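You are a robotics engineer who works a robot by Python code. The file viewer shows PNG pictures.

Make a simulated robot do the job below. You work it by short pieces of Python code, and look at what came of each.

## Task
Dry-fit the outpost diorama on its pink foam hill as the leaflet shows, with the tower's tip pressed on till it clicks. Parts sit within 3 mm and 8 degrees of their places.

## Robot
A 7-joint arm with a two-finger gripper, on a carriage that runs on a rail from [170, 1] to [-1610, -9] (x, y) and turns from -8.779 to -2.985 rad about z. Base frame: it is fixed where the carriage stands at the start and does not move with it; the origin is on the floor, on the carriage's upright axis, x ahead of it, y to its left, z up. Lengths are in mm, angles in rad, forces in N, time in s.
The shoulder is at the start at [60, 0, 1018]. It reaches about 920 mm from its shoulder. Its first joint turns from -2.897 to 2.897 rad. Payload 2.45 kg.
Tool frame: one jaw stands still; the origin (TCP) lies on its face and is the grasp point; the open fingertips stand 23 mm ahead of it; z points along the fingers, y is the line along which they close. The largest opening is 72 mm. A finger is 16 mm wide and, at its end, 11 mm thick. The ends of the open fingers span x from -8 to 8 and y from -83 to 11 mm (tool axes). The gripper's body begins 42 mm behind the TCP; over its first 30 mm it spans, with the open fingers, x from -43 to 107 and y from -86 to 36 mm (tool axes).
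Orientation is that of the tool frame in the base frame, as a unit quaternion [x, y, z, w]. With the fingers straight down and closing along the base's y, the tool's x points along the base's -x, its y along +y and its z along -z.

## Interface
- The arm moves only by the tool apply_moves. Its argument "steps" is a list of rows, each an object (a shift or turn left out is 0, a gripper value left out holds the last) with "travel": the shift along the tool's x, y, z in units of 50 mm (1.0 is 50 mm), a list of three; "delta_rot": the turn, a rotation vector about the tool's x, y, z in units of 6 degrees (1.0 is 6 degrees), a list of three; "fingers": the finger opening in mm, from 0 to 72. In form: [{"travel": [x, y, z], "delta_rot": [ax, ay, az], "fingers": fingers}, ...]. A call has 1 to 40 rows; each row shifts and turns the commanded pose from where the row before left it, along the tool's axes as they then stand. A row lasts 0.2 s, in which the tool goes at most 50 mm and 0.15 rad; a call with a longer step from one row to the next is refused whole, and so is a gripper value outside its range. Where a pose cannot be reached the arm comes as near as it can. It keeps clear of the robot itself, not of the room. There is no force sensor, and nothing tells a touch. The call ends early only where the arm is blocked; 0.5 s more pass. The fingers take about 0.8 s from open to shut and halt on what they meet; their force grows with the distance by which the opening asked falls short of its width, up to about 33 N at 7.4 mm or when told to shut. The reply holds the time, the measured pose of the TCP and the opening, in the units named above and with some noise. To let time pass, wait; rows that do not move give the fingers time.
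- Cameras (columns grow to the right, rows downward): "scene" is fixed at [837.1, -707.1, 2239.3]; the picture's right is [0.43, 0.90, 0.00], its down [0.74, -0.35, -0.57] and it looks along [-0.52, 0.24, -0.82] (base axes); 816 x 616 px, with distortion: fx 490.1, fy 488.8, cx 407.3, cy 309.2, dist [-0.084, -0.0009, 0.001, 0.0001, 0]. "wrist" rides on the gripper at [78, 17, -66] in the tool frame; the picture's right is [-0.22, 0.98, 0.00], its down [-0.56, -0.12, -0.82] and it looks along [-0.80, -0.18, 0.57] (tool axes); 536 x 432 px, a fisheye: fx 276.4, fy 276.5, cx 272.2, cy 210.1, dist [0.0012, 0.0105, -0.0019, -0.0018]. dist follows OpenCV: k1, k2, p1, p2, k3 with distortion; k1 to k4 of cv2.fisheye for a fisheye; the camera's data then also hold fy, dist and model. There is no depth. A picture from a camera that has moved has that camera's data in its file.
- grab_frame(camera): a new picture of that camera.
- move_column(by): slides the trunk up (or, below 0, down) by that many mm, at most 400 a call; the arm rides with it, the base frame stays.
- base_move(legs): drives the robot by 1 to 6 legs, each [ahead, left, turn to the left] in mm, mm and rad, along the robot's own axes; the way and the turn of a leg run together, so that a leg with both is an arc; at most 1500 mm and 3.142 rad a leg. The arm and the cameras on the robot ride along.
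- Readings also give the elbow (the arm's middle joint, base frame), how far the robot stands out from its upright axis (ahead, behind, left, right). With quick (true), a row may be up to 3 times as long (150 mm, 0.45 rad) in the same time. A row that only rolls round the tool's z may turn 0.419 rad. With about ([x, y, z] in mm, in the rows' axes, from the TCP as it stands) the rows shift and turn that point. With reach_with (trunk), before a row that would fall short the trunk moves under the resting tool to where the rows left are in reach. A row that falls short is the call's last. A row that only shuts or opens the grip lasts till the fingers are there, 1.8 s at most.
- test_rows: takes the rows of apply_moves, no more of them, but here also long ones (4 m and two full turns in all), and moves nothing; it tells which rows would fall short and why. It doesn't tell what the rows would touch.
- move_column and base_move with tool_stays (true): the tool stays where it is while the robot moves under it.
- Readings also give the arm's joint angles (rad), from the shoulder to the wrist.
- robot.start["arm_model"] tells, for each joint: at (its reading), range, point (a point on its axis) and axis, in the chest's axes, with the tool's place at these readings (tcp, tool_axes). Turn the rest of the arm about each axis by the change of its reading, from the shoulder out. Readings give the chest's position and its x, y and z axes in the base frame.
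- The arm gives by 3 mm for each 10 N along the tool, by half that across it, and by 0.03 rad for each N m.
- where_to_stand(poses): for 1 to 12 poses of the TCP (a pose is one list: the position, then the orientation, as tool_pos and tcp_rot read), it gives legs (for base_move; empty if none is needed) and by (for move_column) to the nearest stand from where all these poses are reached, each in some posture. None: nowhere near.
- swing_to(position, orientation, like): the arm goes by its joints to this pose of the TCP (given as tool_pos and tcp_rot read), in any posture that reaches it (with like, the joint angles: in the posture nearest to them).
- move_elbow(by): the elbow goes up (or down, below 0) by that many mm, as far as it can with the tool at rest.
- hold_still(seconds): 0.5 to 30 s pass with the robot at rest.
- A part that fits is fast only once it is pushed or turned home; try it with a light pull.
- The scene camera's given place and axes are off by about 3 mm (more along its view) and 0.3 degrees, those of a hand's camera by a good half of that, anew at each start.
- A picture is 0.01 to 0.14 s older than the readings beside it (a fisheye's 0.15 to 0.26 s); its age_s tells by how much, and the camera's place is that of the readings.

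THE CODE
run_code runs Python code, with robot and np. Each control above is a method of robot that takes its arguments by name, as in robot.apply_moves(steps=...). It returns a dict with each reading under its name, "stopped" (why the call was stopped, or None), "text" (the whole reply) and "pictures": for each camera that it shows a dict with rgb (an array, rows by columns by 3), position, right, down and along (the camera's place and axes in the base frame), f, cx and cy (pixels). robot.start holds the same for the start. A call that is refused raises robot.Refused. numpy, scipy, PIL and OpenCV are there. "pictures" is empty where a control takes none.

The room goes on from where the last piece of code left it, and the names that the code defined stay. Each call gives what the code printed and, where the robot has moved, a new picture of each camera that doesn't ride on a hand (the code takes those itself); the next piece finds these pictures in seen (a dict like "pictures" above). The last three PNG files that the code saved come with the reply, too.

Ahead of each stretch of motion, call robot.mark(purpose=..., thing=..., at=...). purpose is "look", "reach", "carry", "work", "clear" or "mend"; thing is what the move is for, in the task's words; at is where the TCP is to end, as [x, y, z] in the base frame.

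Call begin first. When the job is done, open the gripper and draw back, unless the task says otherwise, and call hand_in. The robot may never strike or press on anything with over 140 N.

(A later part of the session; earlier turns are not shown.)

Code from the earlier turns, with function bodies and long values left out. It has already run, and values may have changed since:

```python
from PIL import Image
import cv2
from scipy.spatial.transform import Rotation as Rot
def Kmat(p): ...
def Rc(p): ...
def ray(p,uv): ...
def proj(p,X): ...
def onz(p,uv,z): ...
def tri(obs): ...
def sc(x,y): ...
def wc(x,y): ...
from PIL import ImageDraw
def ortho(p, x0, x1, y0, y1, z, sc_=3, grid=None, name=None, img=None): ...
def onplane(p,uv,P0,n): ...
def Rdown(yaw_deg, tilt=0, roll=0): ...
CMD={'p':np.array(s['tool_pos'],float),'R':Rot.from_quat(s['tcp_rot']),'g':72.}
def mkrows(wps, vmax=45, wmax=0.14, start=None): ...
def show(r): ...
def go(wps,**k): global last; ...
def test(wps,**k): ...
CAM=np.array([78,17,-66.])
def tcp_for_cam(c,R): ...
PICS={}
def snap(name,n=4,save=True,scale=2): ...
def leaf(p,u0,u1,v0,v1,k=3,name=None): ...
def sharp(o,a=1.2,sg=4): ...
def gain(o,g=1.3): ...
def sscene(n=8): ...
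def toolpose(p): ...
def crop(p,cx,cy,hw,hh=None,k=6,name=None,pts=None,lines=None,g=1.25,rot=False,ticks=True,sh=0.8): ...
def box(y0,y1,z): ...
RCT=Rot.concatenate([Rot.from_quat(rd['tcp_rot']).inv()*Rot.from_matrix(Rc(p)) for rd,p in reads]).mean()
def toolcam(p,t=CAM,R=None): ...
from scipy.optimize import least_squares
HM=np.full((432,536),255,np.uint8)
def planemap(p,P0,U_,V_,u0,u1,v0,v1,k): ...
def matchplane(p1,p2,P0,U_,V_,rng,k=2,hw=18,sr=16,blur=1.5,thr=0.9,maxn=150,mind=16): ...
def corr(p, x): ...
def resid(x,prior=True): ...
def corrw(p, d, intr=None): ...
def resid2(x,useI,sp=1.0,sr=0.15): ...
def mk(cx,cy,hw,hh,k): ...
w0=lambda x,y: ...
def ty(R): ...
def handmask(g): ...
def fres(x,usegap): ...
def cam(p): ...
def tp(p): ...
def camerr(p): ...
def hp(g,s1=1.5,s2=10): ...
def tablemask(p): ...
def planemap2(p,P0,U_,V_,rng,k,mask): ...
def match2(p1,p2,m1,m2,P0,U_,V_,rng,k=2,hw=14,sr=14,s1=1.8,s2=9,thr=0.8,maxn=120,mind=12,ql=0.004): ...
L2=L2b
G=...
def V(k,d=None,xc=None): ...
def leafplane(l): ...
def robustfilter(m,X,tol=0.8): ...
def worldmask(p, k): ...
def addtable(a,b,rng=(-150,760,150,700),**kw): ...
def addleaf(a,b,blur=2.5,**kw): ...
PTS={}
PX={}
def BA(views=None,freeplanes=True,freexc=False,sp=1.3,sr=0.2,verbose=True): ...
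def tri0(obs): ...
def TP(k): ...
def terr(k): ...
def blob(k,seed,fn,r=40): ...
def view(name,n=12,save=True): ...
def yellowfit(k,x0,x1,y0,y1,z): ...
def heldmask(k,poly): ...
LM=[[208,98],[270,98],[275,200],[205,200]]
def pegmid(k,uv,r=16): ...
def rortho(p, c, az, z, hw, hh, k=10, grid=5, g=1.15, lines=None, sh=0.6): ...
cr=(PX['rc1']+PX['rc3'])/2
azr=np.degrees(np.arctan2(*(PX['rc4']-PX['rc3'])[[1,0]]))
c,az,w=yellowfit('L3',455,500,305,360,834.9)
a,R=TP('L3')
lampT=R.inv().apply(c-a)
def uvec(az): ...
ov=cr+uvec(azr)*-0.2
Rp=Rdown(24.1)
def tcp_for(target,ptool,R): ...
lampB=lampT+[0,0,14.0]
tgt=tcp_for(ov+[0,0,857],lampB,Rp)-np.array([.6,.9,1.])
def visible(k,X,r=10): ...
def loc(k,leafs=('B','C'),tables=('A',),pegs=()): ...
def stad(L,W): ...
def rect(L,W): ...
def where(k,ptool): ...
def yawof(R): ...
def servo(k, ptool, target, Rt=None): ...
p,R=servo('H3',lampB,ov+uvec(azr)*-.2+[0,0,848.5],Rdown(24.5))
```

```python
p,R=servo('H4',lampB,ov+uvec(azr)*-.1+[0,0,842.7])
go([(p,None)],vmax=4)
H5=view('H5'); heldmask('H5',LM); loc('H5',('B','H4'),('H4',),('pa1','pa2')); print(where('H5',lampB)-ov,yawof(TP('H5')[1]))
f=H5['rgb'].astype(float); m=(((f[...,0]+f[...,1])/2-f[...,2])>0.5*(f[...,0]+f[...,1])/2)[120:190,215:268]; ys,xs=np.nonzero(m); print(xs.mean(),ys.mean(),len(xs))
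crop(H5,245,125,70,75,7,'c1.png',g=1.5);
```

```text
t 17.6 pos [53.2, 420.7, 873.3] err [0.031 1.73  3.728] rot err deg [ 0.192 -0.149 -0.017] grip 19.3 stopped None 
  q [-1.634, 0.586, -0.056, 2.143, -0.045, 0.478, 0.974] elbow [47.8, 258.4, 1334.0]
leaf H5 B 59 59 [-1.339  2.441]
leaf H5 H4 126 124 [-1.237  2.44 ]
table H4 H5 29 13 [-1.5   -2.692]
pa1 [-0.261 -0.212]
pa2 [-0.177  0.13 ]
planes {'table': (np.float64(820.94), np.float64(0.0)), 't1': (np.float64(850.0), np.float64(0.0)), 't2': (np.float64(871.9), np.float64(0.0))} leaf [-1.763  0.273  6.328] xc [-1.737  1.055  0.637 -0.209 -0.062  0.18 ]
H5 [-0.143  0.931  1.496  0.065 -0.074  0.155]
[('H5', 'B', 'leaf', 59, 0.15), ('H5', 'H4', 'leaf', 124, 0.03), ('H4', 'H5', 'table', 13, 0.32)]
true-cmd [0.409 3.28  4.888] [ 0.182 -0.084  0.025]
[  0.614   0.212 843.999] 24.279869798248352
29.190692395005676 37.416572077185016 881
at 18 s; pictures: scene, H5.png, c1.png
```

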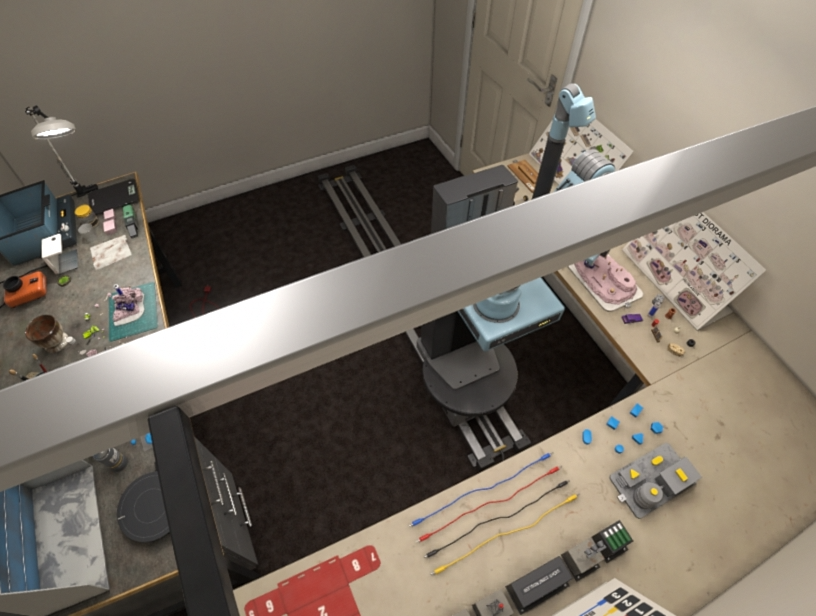

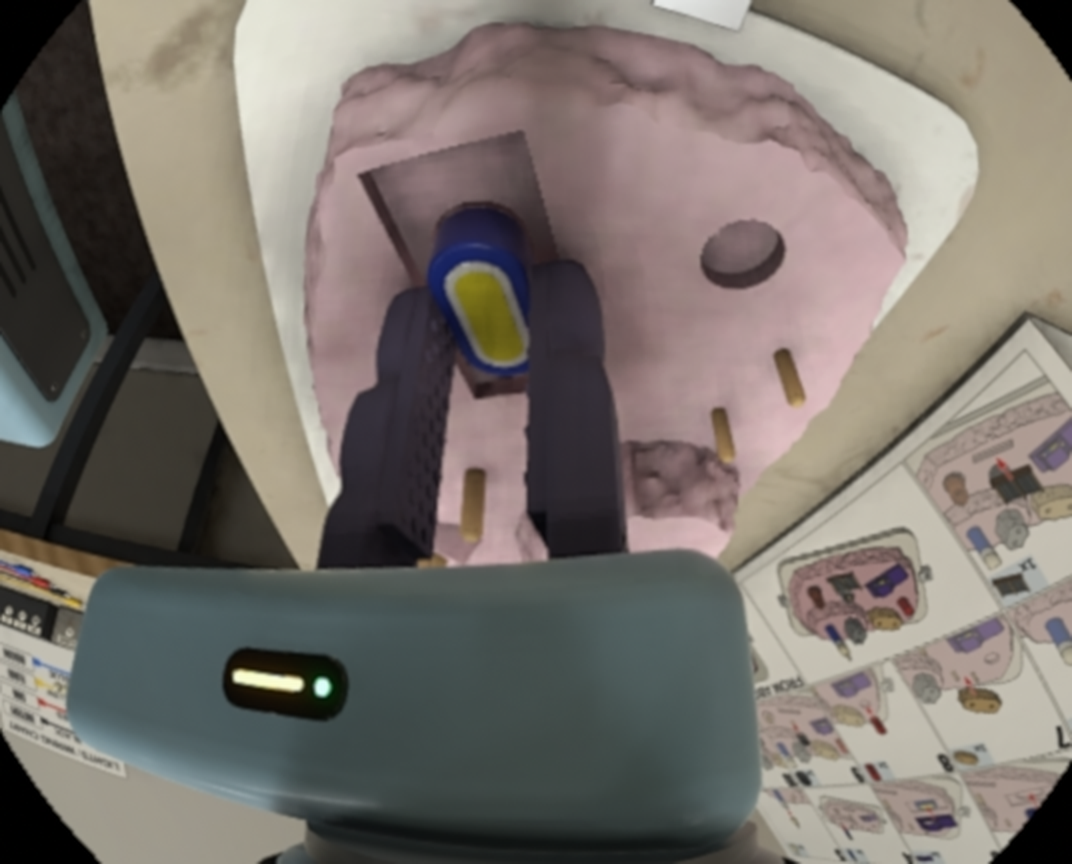

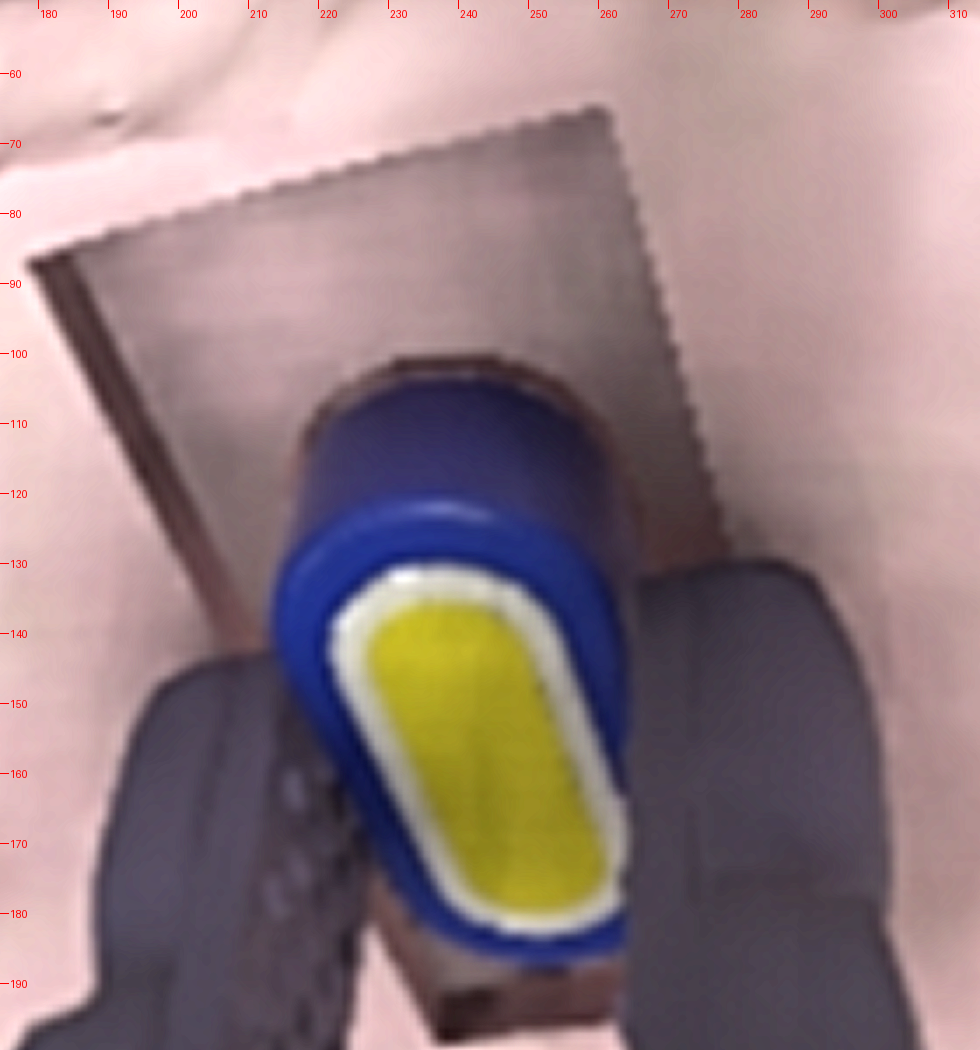

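```python
go([(CMD['p']+[-.5,-.2,-1.3],None),(None,None,32)])
robot.mark(purpose='clear',thing='blue and yellow lamp',at=(CMD['p']+[0,0,50]).tolist())
go([(CMD['p']+ty(CMD['R'])*1.5+[0,0,10],None),(CMD['p']+ty(CMD['R'])*1.5+[0,0,55],None,44,25)])
H6=view('H6'); loc('H6',('B','H2'),('H2',),('pa1','pa2','pg1','pg2'))
for z in(854,855,856,858): print(yellowfit('H6',30,90,390,440,z)[0]-ov,yellowfit('H6',30,90,390,440,z)[1:])
crop(H6,255,95,70,75,7,'c1.png',g=1.3);
```

```text
t 18.7 pos [51.1, 422.6, 872.8] err [-1.569  3.83   4.528] rot err deg [ 0.056 -0.061 -0.017] grip 32.0 stopped stopped in row 2: the arm was blocked; the commanded pose is now the measured one 
  q [-1.635, 0.586, -0.056, 2.138, -0.047, 0.485, 0.974] elbow [47.8, 258.4, 1334.0]
time: 18.7
tool_pos: [51.1, 422.6, 872.8]
tcp_rot: [-0.21, 0.978, 0.0, 0.0]
grip_width: 32.0
joint angles: [-1.635, 0.586, -0.056, 2.138, -0.047, 0.485, 0.974]
elbow: [47.8, 258.4, 1334.0]
joints allow a turn about the tool's z of: [0.698, -4.887]
trunk travel left (down, up): [-501.0, 89.0]
robot x, y, heading: [0.0, 3.2, -0.001]
stands out: [380.0, 1821.0, 473.0, 218.0]
chest position: [-0.2, 0.3, 1017.3]
chest axes: [[1.0, 0.0, 0.0], [0.0, 1.0, 0.0], [0.0, 0.0, 1.0]]
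stopped in row 2: the arm was blocked; the commanded pose is now the measured one
t 19.8 pos [50.6, 424.0, 927.3] err [-1.453  3.863  4.028] rot err deg [ 0.056 -0.061 -0.017] grip 43.9 stopped None 
  q [-1.649, 0.473, -0.073, 2.108, -0.106, 0.653, 0.944] elbow [46.7, 217.3, 1361.5]
leaf H6 B 68 68 [0.556 0.643]
leaf H6 H2 150 150 [0.509 0.636]
table H2 H6 37 23 [-0.363 -0.534]
pa1 [ 0.252 -0.053]
pa2 [ 0.511 -0.21 ]
planes {'table': (np.float64(820.94), np.float64(0.0)), 't1': (np.float64(850.0), np.float64(0.0)), 't2': (np.float64(871.9), np.float64(0.0))} leaf [-1.763  0.273  6.328] xc [-1.737  1.055  0.637 -0.209 -0.062  0.18 ]
H6 [ 0.337 -0.425 -0.488  0.209 -0.024  0.047]
[('H6', 'B', 'leaf', 68, 0.14), ('H6', 'H2', 'leaf', 150, 0.06), ('H2', 'H6', 'table', 23, 0.29)]
true-cmd [0.266 4.256 2.977] [ 0.243 -0.126 -0.027]
[ -0.833   0.565 854.   ] (np.float64(24.12797778608393), array([2.538, 7.038]))
[ -1.43    0.539 855.   ] (np.float64(24.14340572468953), array([2.52 , 6.989]))
[ -2.013   0.515 856.   ] (np.float64(24.14387920724579), array([2.5  , 6.938]))
[ -3.204   0.459 858.   ] (np.float64(24.143433158826724), array([2.464, 6.835]))
at 20 s; pictures: scene, H6.png, c1.png
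```

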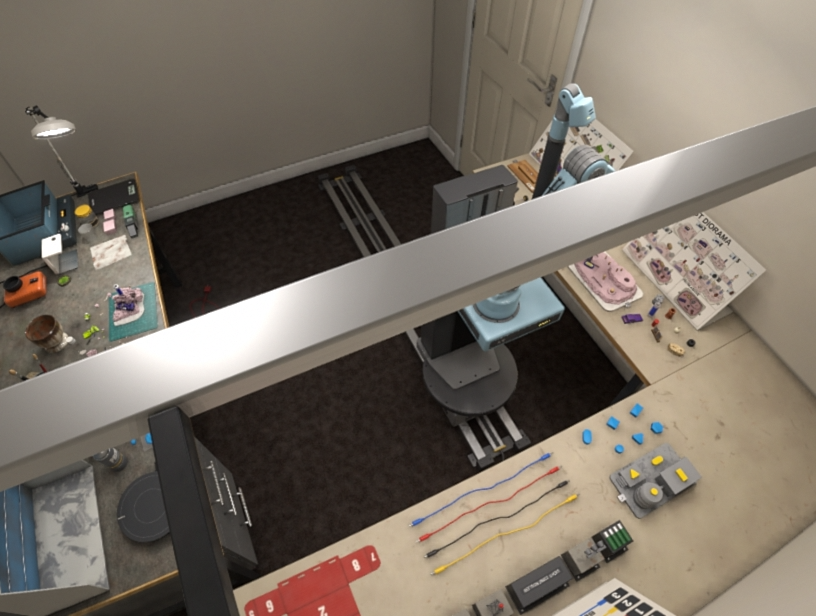

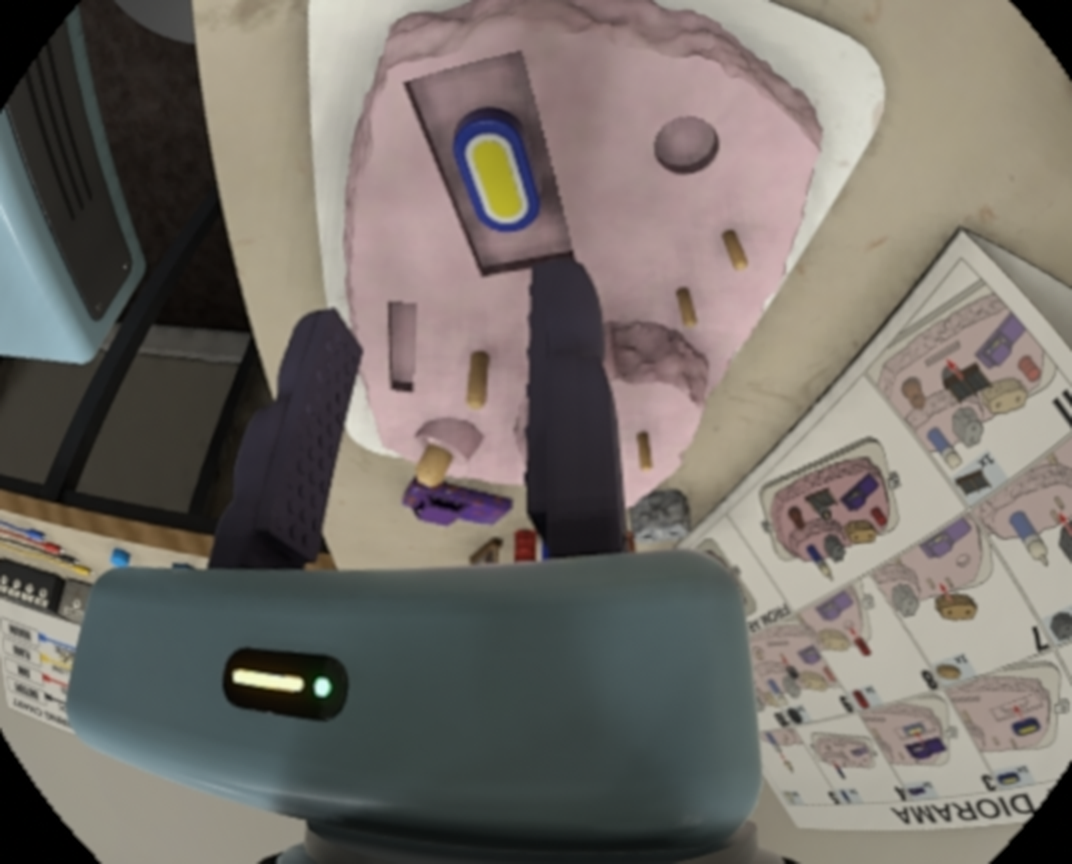

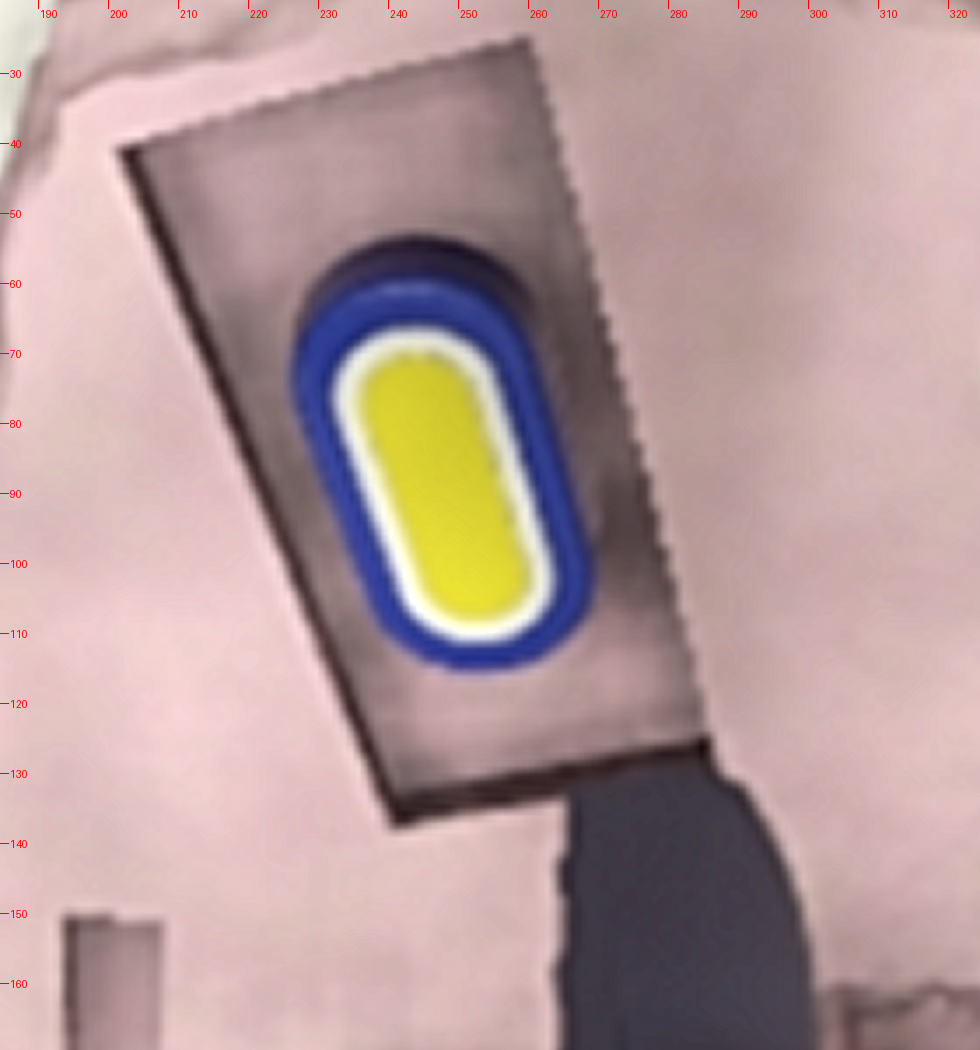

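```python
def reanchor(k):
    a,R=TP(k); CMD['p']=a.copy(); CMD['R']=R; PICS[k]['cmd']=dict(CMD)
reanchor('H6')
ZT=G['planes']['table']
cc=np.array([315,420,0.])
Image.fromarray(np.vstack([np.hstack([rortho(V(k),cc,74.5,z,45,30,7,g=1.5) for k in('A','L1')]) for z in(ZT,ZT+12,ZT+22)])).save('t.png')
crop(L2,467,197,45,40,11,'c1.png',g=1.8);print(V('L1')['position'])
```

```text
[458.297 257.196 990.645]
at 20 s; pictures: t.png, c1.png
```

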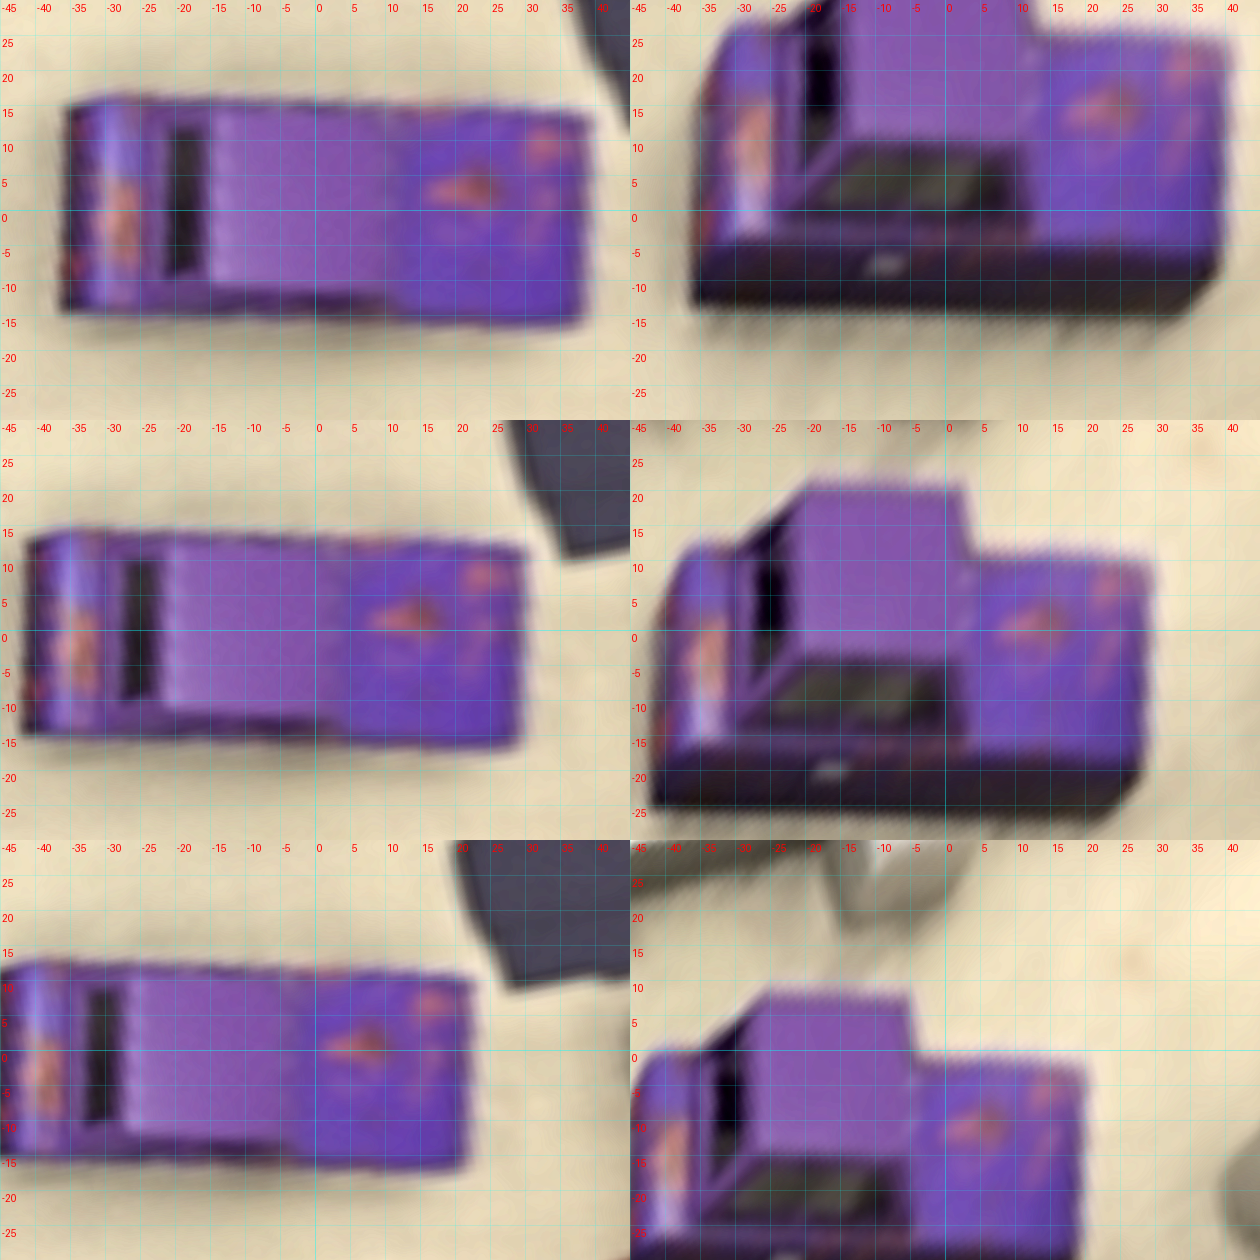

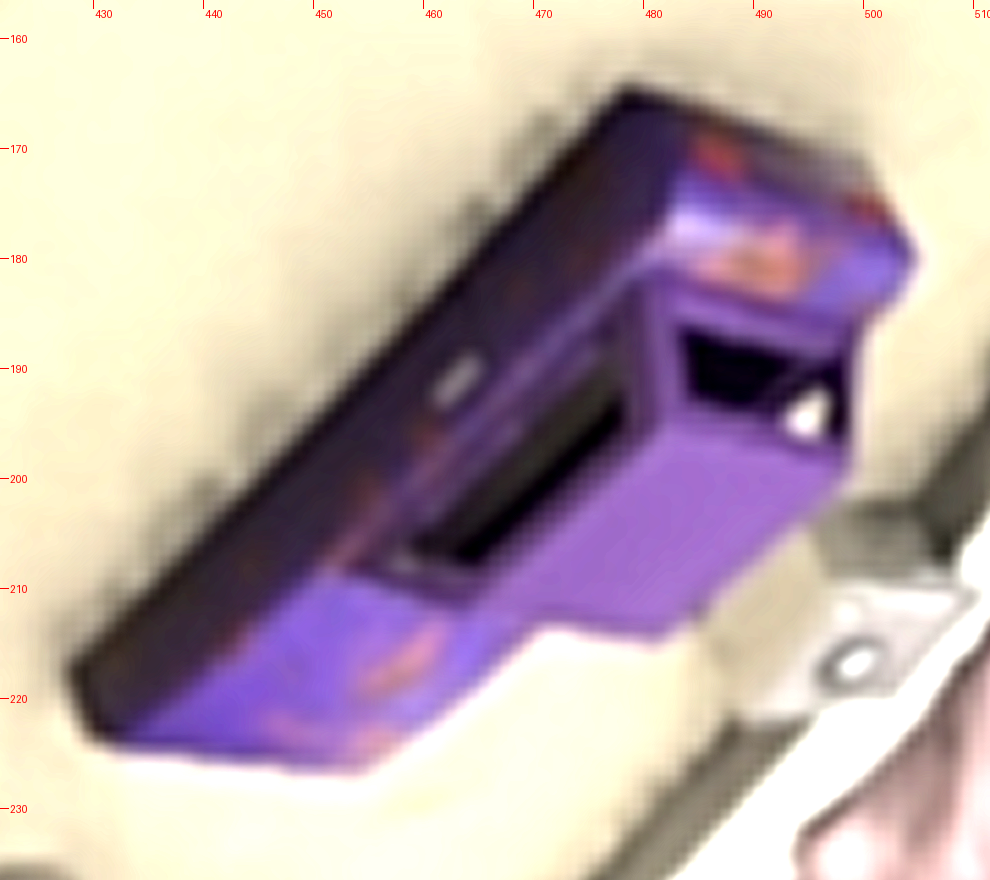

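```python
FT=24.3  # fingertip ahead of the TCP in my calibrated tool frame
Rg=Rdown(73); cc=np.array([315,420,0.])+uvec(74.5)*-2
pre=cc+ty(Rg)*18+[0,0,885]
robot.mark(purpose='reach',thing='purple vehicle',at=(pre*[1,1,0]+[0,0,851]).tolist())
go([((265,420,925),Rdown(68),42),(pre+[-3,0,15],Rg,42,30),(pre,Rg,42,20)])
K1=view('K1'); loc('K1',('B','C'),('A','L1','L2'),())
Image.fromarray(np.vstack([np.hstack([rortho(V(k),cc,73,z,45,25,7,g=1.5) for k in('A','K1')]) for z in(ZT,ZT+11,ZT+20)])).save('t.png')
```

```text
t 22.0 pos [295.8, 423.1, 886.1] err [-1.452 -0.235  1.1  ] rot err deg [-0.32   0.048  0.007] grip 41.9 stopped None 
  q [-0.948, 0.656, 0.155, 1.913, -0.347, 0.686, -0.236] elbow [215.5, 230.2, 1315.6]
leaf K1 B 39 39 [-1.411  0.88 ]
leaf K1 C 68 68 [-1.202  0.885]
table A K1 28 24 [-3.504 -2.548]
table L1 K1 15 14 [-2.382 -2.218]
table L2 K1 16 12 [-2.32 -2.07]
planes {'table': (np.float64(820.94), np.float64(0.0)), 't1': (np.float64(850.0), np.float64(0.0)), 't2': (np.float64(871.9), np.float64(0.0))} leaf [-1.763  0.273  6.328] xc [-1.737  1.055  0.637 -0.209 -0.062  0.18 ]
K1 [-0.751  0.889  0.847  0.02  -0.284  0.145]
[('K1', 'B', 'leaf', 39, 0.17), ('K1', 'C', 'leaf', 68, 0.06), ('A', 'K1', 'table', 24, 0.19), ('L1', 'K1', 'table', 14, 0.3), ('L2', 'K1', 'table', 12, 0.2)]
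true-cmd [-1.69  -0.537  1.749] [-0.306 -0.103  0.058]
at 22 s; pictures: scene, K1.png, t.png
```

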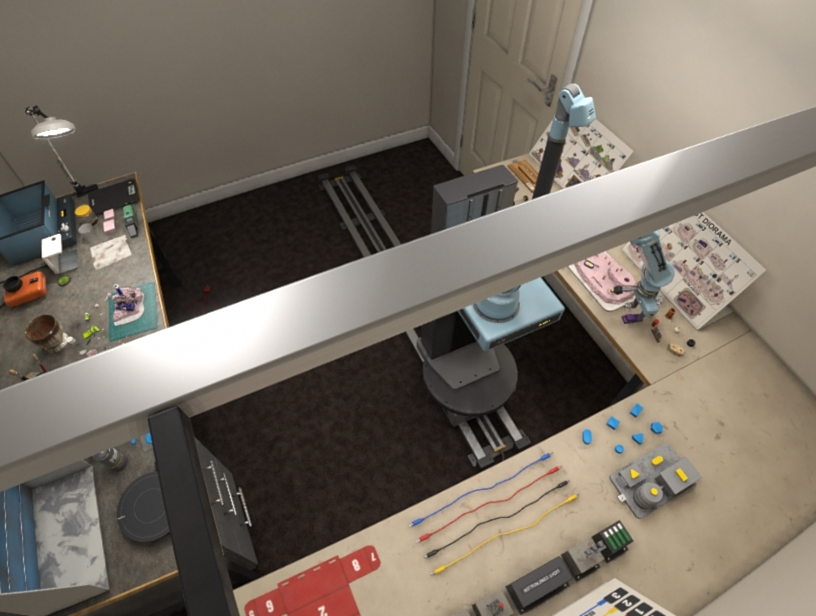

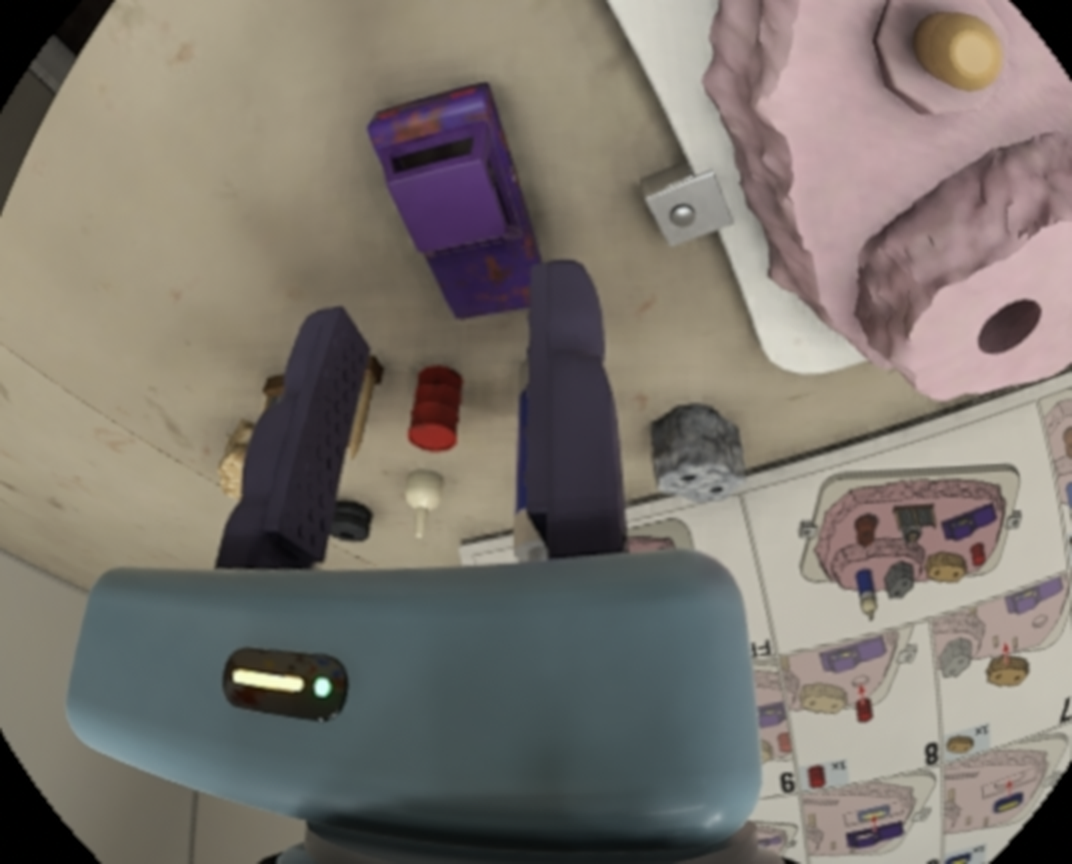

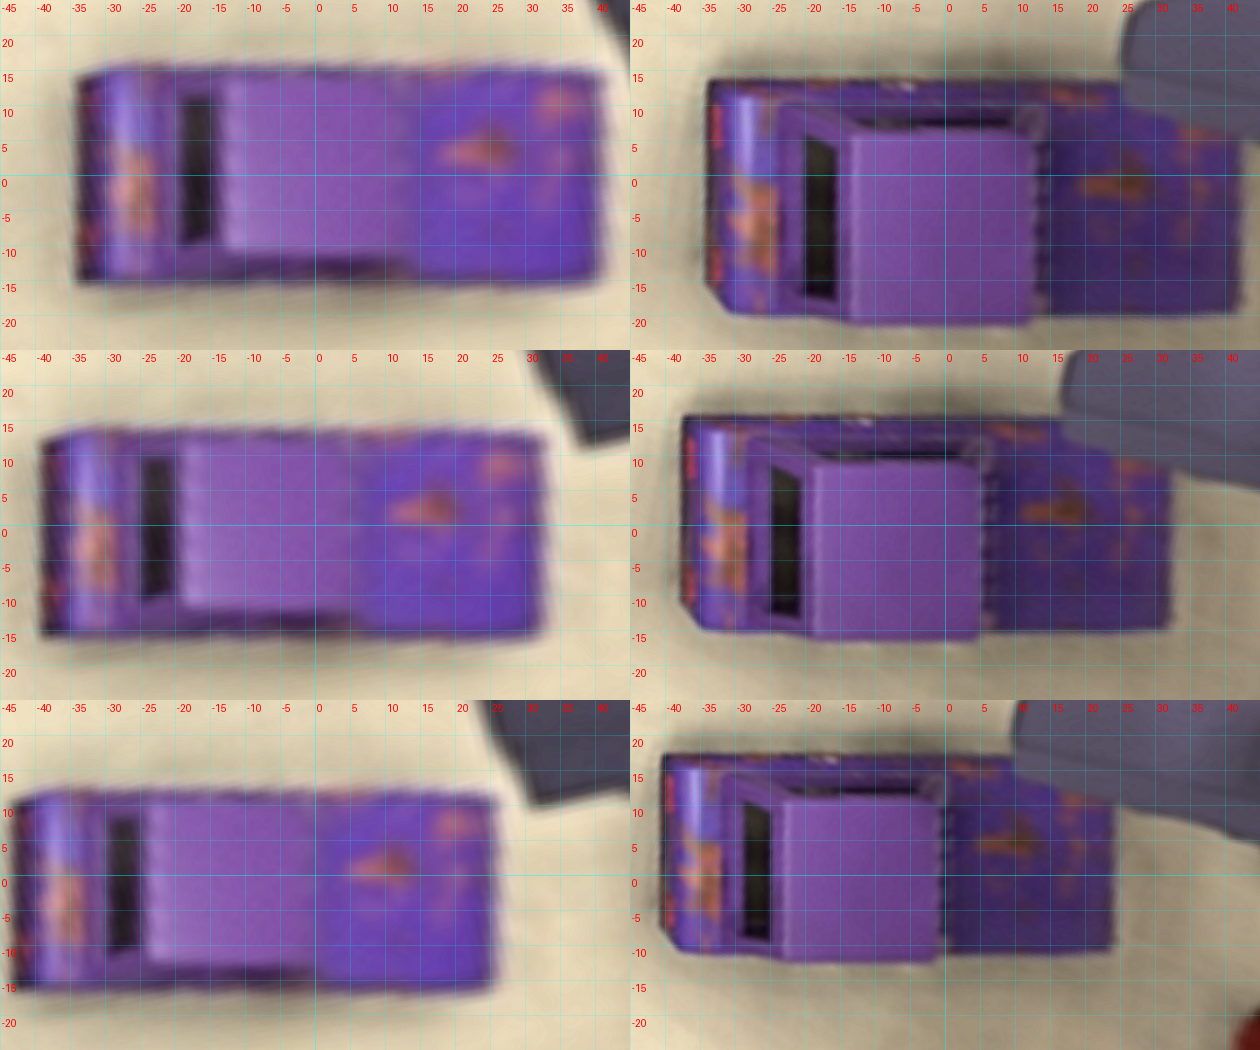

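```python
carC=cc+uvec(163)*-0.8; carC[2]=ZT
FY=-0.85 # contact face of the fixed jaw in my tool frame
def grasp_pose(k,c,w,Rt,ztip,gap=1.3):
    return servo(k,np.array([0,FY-gap-w/2,FT]),[c[0],c[1],ztip],Rt)
p,R=grasp_pose('K1',carC,29.2,Rdown(72.8),ZT+5.3,gap=1.5)
go([(p,R,None,13),(None,None,25)])
K2=view('K2'); CM=[[170,60],[270,60],[275,230],[195,230]]; heldmask('K2',CM); loc('K2',('B','K1'),('K1',),())
Image.fromarray(np.vstack([np.hstack([rortho(V(k),carC,72.8,z,45,25,7,g=1.5,lines=[rect(69,29.2)]) for k in('K1','K2')]) for z in(ZT,ZT+11,ZT+20)])).save('t.png')
```

```text
t 23.7 pos [299.4, 422.0, 850.9] err [-1.329 -1.388  2.107] rot err deg [-0.214 -0.035  0.105] grip 29.2 stopped None 
  q [-0.953, 0.724, 0.14, 1.922, -0.34, 0.586, -0.197] elbow [228.7, 244.8, 1296.5]
leaf K2 B 25 25 [ 0.501 -2.057]
leaf K2 K1 55 55 [ 0.522 -1.932]
table K1 K2 47 32 [-0.268  0.381]
planes {'table': (np.float64(820.94), np.float64(0.0)), 't1': (np.float64(850.0), np.float64(0.0)), 't2': (np.float64(871.9), np.float64(0.0))} leaf [-1.763  0.273  6.328] xc [-1.737  1.055  0.637 -0.209 -0.062  0.18 ]
K2 [ 0.556  0.132 -0.587 -0.202 -0.129  0.038]
[('K2', 'B', 'leaf', 25, 0.22), ('K2', 'K1', 'leaf', 55, 0.04), ('K1', 'K2', 'table', 32, 0.2)]
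true-cmd [-0.714 -0.645  2.032] [-0.266 -0.183  0.171]
at 24 s; pictures: scene, K2.png, t.png
```

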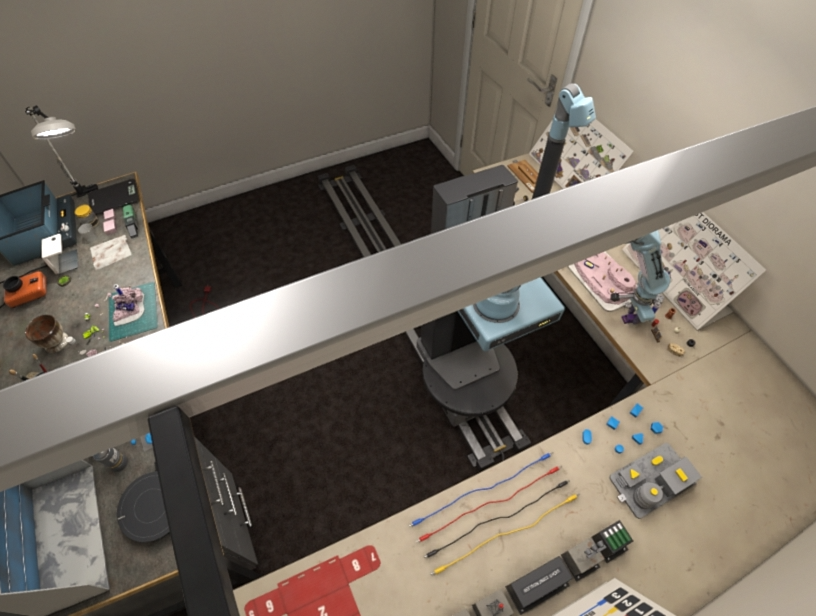

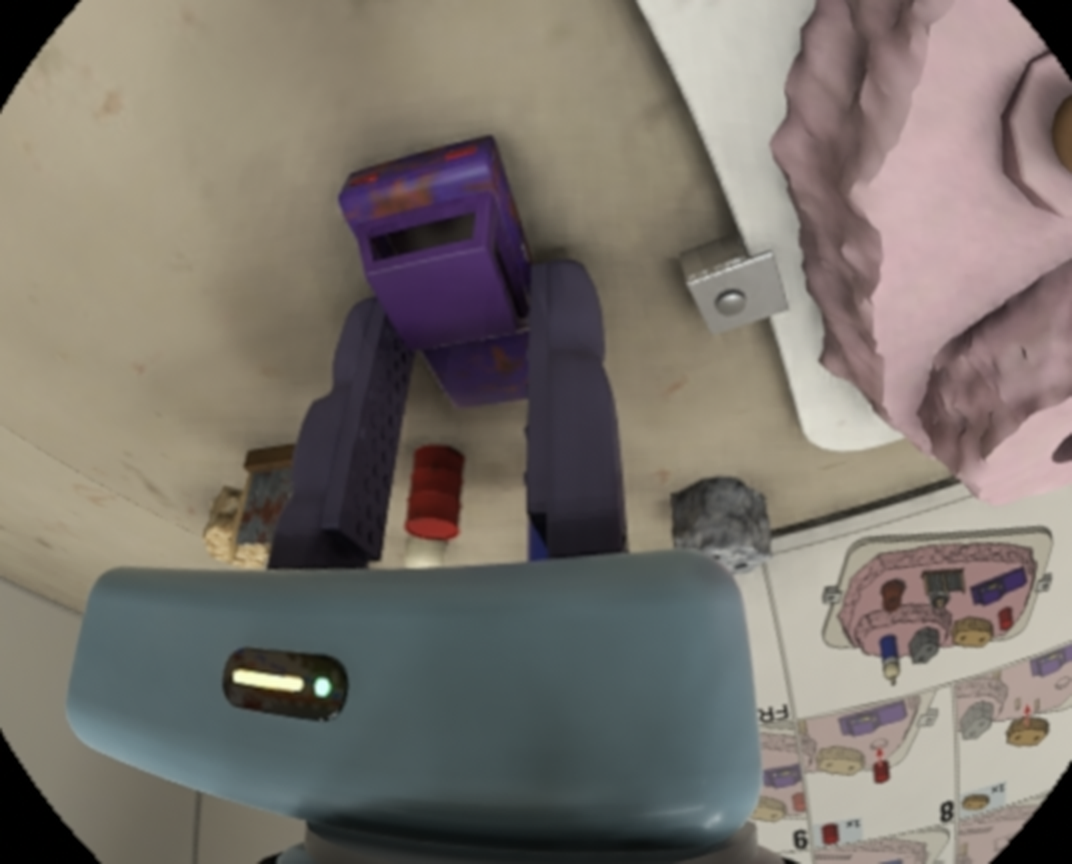

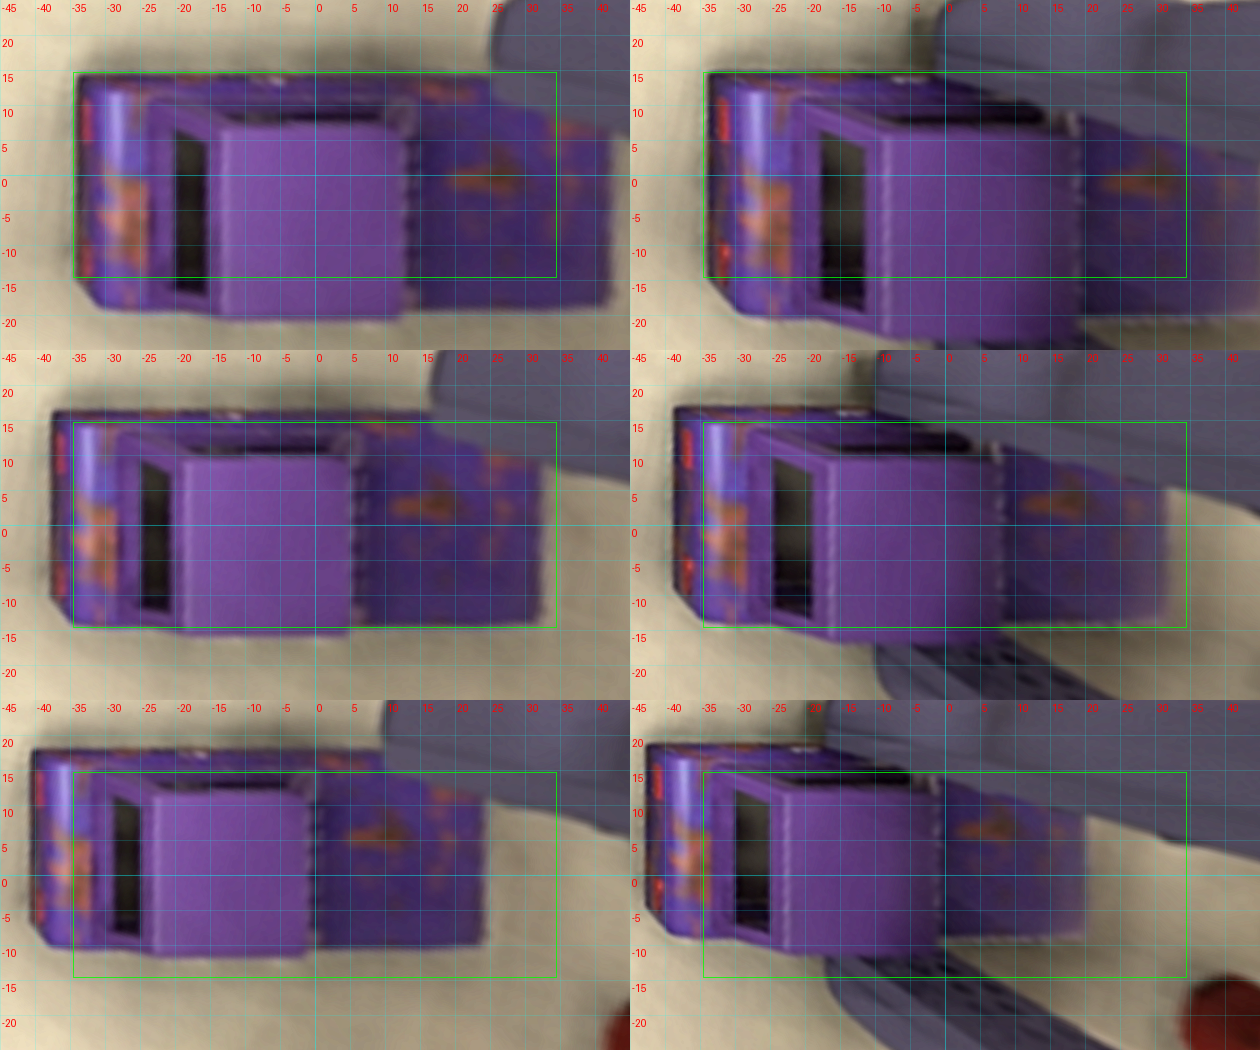

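```python
def intool(k,X):
    a,R=TP(k); return R.inv().apply(np.array(X,float)-a)
carT=intool('K2',carC+uvec(162.8)*.3+uvec(72.8)*-.1); print(carT,yawof(TP('K2')[1]))
reanchor('K2')
Rp=Rdown(204.3); tgt=tcp_for(np.r_[cr[:2],845.],carT,Rp); print(tgt)
wp=[(CMD['p']+[0,-2,35],None,None,18),(CMD['p']+[-12,-8,80],Rdown(85),None,30),((150,400,938),Rdown(160)),(tgt+[0,0,55],Rp),(tgt+[0,0,32],Rp,None,15)]
test(wp)
robot.mark(purpose='carry',thing='purple vehicle',at=tgt.tolist())
go(wp)
K3=view('K3'); heldmask('K3',CM)
```

```text
[  0.349 -15.651  29.9  ] 72.91326432477508
[ 63.825 398.065 874.9  ]
22 every row is in reach
t 28.5 pos [60.9, 398.2, 907.7] err [-2.925  0.135  0.8  ] rot err deg [ 0.088  0.136 -0.062] grip 29.2 stopped None 
  q [-1.023, 0.574, 0.691, 2.204, -0.848, 0.672, -1.517] elbow [167.5, 221.0, 1343.2]
at 29 s; pictures: scene, K3.png
```

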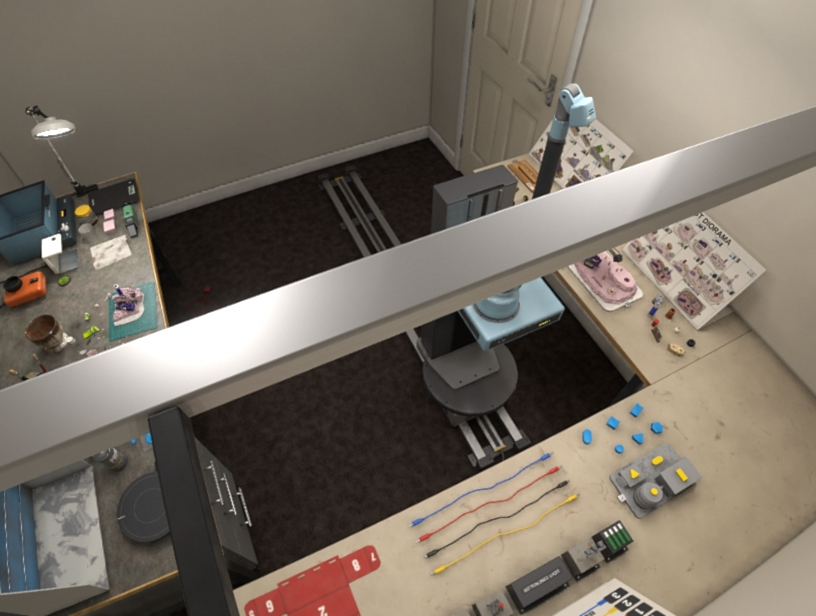

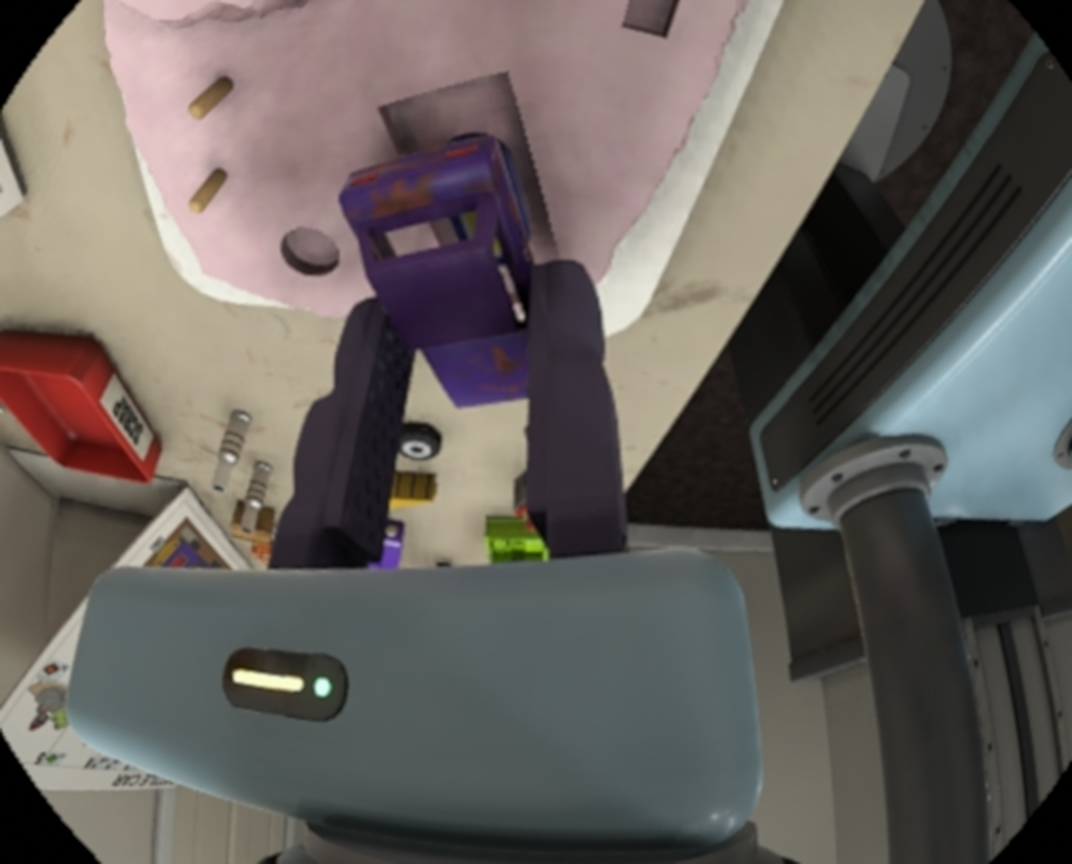

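```python
from scipy.ndimage import map_coordinates, gaussian_filter1d
HILL={'rect':dict(t='r',c=cr[:2].copy(),az=24.3,L=71.3,W=31.4,z=850.),'slot':dict(t='r',c=np.array([139.6,385.8]),az=0.6,L=52.7,W=9.6,z=850.),
      'bh':dict(t='c',c=PX['bh'][:2].copy(),D=18.,z=850.),'th':dict(t='c',c=PX['th'][:2].copy(),D=20.,z=871.9)}
def outline(h,step=2.):
    if h['t']=='c':
        a=np.linspace(0,2*np.pi,28,endpoint=False); n=np.c_[np.cos(a),np.sin(a)]; P=h['c']+n*h['D']/2
    else:
        u=uvec(h['az'])[:2];v=uvec(h['az']+90)[:2];P=[];n=[]
        for sgn in(1,-1):
            for t in np.arange(-h['L']/2+2,h['L']/2-1.9,step): P.append(h['c']+u*t+v*sgn*h['W']/2);n.append(v*sgn)
            for t in np.arange(-h['W']/2+2,h['W']/2-1.9,step/1.5): P.append(h['c']+v*t+u*sgn*h['L']/2);n.append(u*sgn)
        P=np.array(P);n=np.array(n)
    return np.c_[P,np.full(len(P),h['z'])],np.c_[n,np.zeros(len(n))]
def sdist(h,X):
    d=X[:,:2]-h['c']
    if h['t']=='c': return np.linalg.norm(d,axis=1)-h['D']/2
    return np.maximum(np.abs(d@uvec(h['az'])[:2])-h['L']/2,np.abs(d@uvec(h['az']+90)[:2])-h['W']/2)
def findedges(k,name,sr=2.0,mincon=12):
    h=HILL[name];P,n=outline(h);p=V(k);f=PICS[k]['rgb'].astype(float);g=f.mean(2);t=np.arange(-sr-1,sr+1.01,0.1);out=[]
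    for X,nn in zip(P,n):
        uv=proj(p,X+t[:,None]*nn)
        if uv.min()<3 or uv[:,0].max()>532 or uv[:,1].max()>428: continue
        if PICS[k]['mask'][uv[:,1].astype(int),uv[:,0].astype(int)].min()==0 : continue
        pr=map_coordinates(g,[uv[:,1],uv[:,0]],order=3,prefilter=False); d=gaussian_filter1d(pr,2,order=1)
        i=10+np.argmax(d[10:-10])
        if i in(10,len(t)-11): continue
        o=f[int(round(uv[min(i+12,len(t)-1),1])),int(round(uv[min(i+12,len(t)-1),0]))]
        if not(o[0]>o[1]*1.08 and o[0]>110 and o[2]>0.95*o[1]): continue
        if pr[min(i+8,len(t)-1)]-pr[i-8]<mincon: continue
        out.append(uv[i])
    return np.array(out).reshape(-1,2)
for k in 'ABC': PICS[k]['mask']=HM
ED={}
for name,vs in dict(rect=['H1','H2','H3','H6','A'],slot=['H1','H6','A'],bh=['H1','H2','H3','H6','A'],th=['H1','K1','A']).items():
    h=HILL[name]; E={k:findedges(k,name) for k in vs}; keys=['az','L','W'] if h['t']=='r' else ['D']
    def rs(x):
        hh=dict(h);hh['c']=x[:2];hh['z']=x[2];hh.update(zip(keys,x[3:]))
        return np.r_[np.concatenate([sdist(hh,onz(V(k),e,hh['z']))*(0.5 if k=='A' else 1) for k,e in E.items() if len(e)]),(x[2]-h['z'])*0.3]
    f=least_squares(rs,np.r_[h['c'],h['z'],[h[a] for a in keys]],loss='soft_l1',f_scale=.2)
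    h['c']=f.x[:2];h['z']=f.x[2];h.update(zip(keys,f.x[3:])); print(name,h,{k:len(e) for k,e in E.items()},np.median(np.abs(f.fun)))
```

```text
rect {'t': 'r', 'c': array([ 57.981, 412.764]), 'az': np.float64(24.253287603213995), 'L': np.float64(71.96165651102075), 'W': np.float64(31.89293915407813), 'z': np.float64(849.6784462697696)} {'H1': 32, 'H2': 83, 'H3': 39, 'H6': 97, 'A': 76} 0.15807696212722178
slot {'t': 'r', 'c': array([139.99, 386.23]), 'az': np.float64(0.04451335071042668), 'L': np.float64(52.77667991094463), 'W': np.float64(10.303219930059369), 'z': np.float64(849.2029214770548)} {'H1': 51, 'H6': 53, 'A': 60} 0.11618397498940425
bh {'t': 'c', 'c': array([ 35.77 , 462.423]), 'D': np.float64(18.80552366296626), 'z': np.float64(849.8070124933934)} {'H1': 16, 'H2': 28, 'H3': 28, 'H6': 28, 'A': 26} 0.07809231600549893
th {'t': 'c', 'c': array([189.3  , 476.799]), 'D': np.float64(20.11498960452608), 'z': np.float64(872.1554519265669)} {'H1': 28, 'K1': 28, 'A': 28} 0.13371681769269372
at 29 s; pictures: none, as the robot has not moved
```

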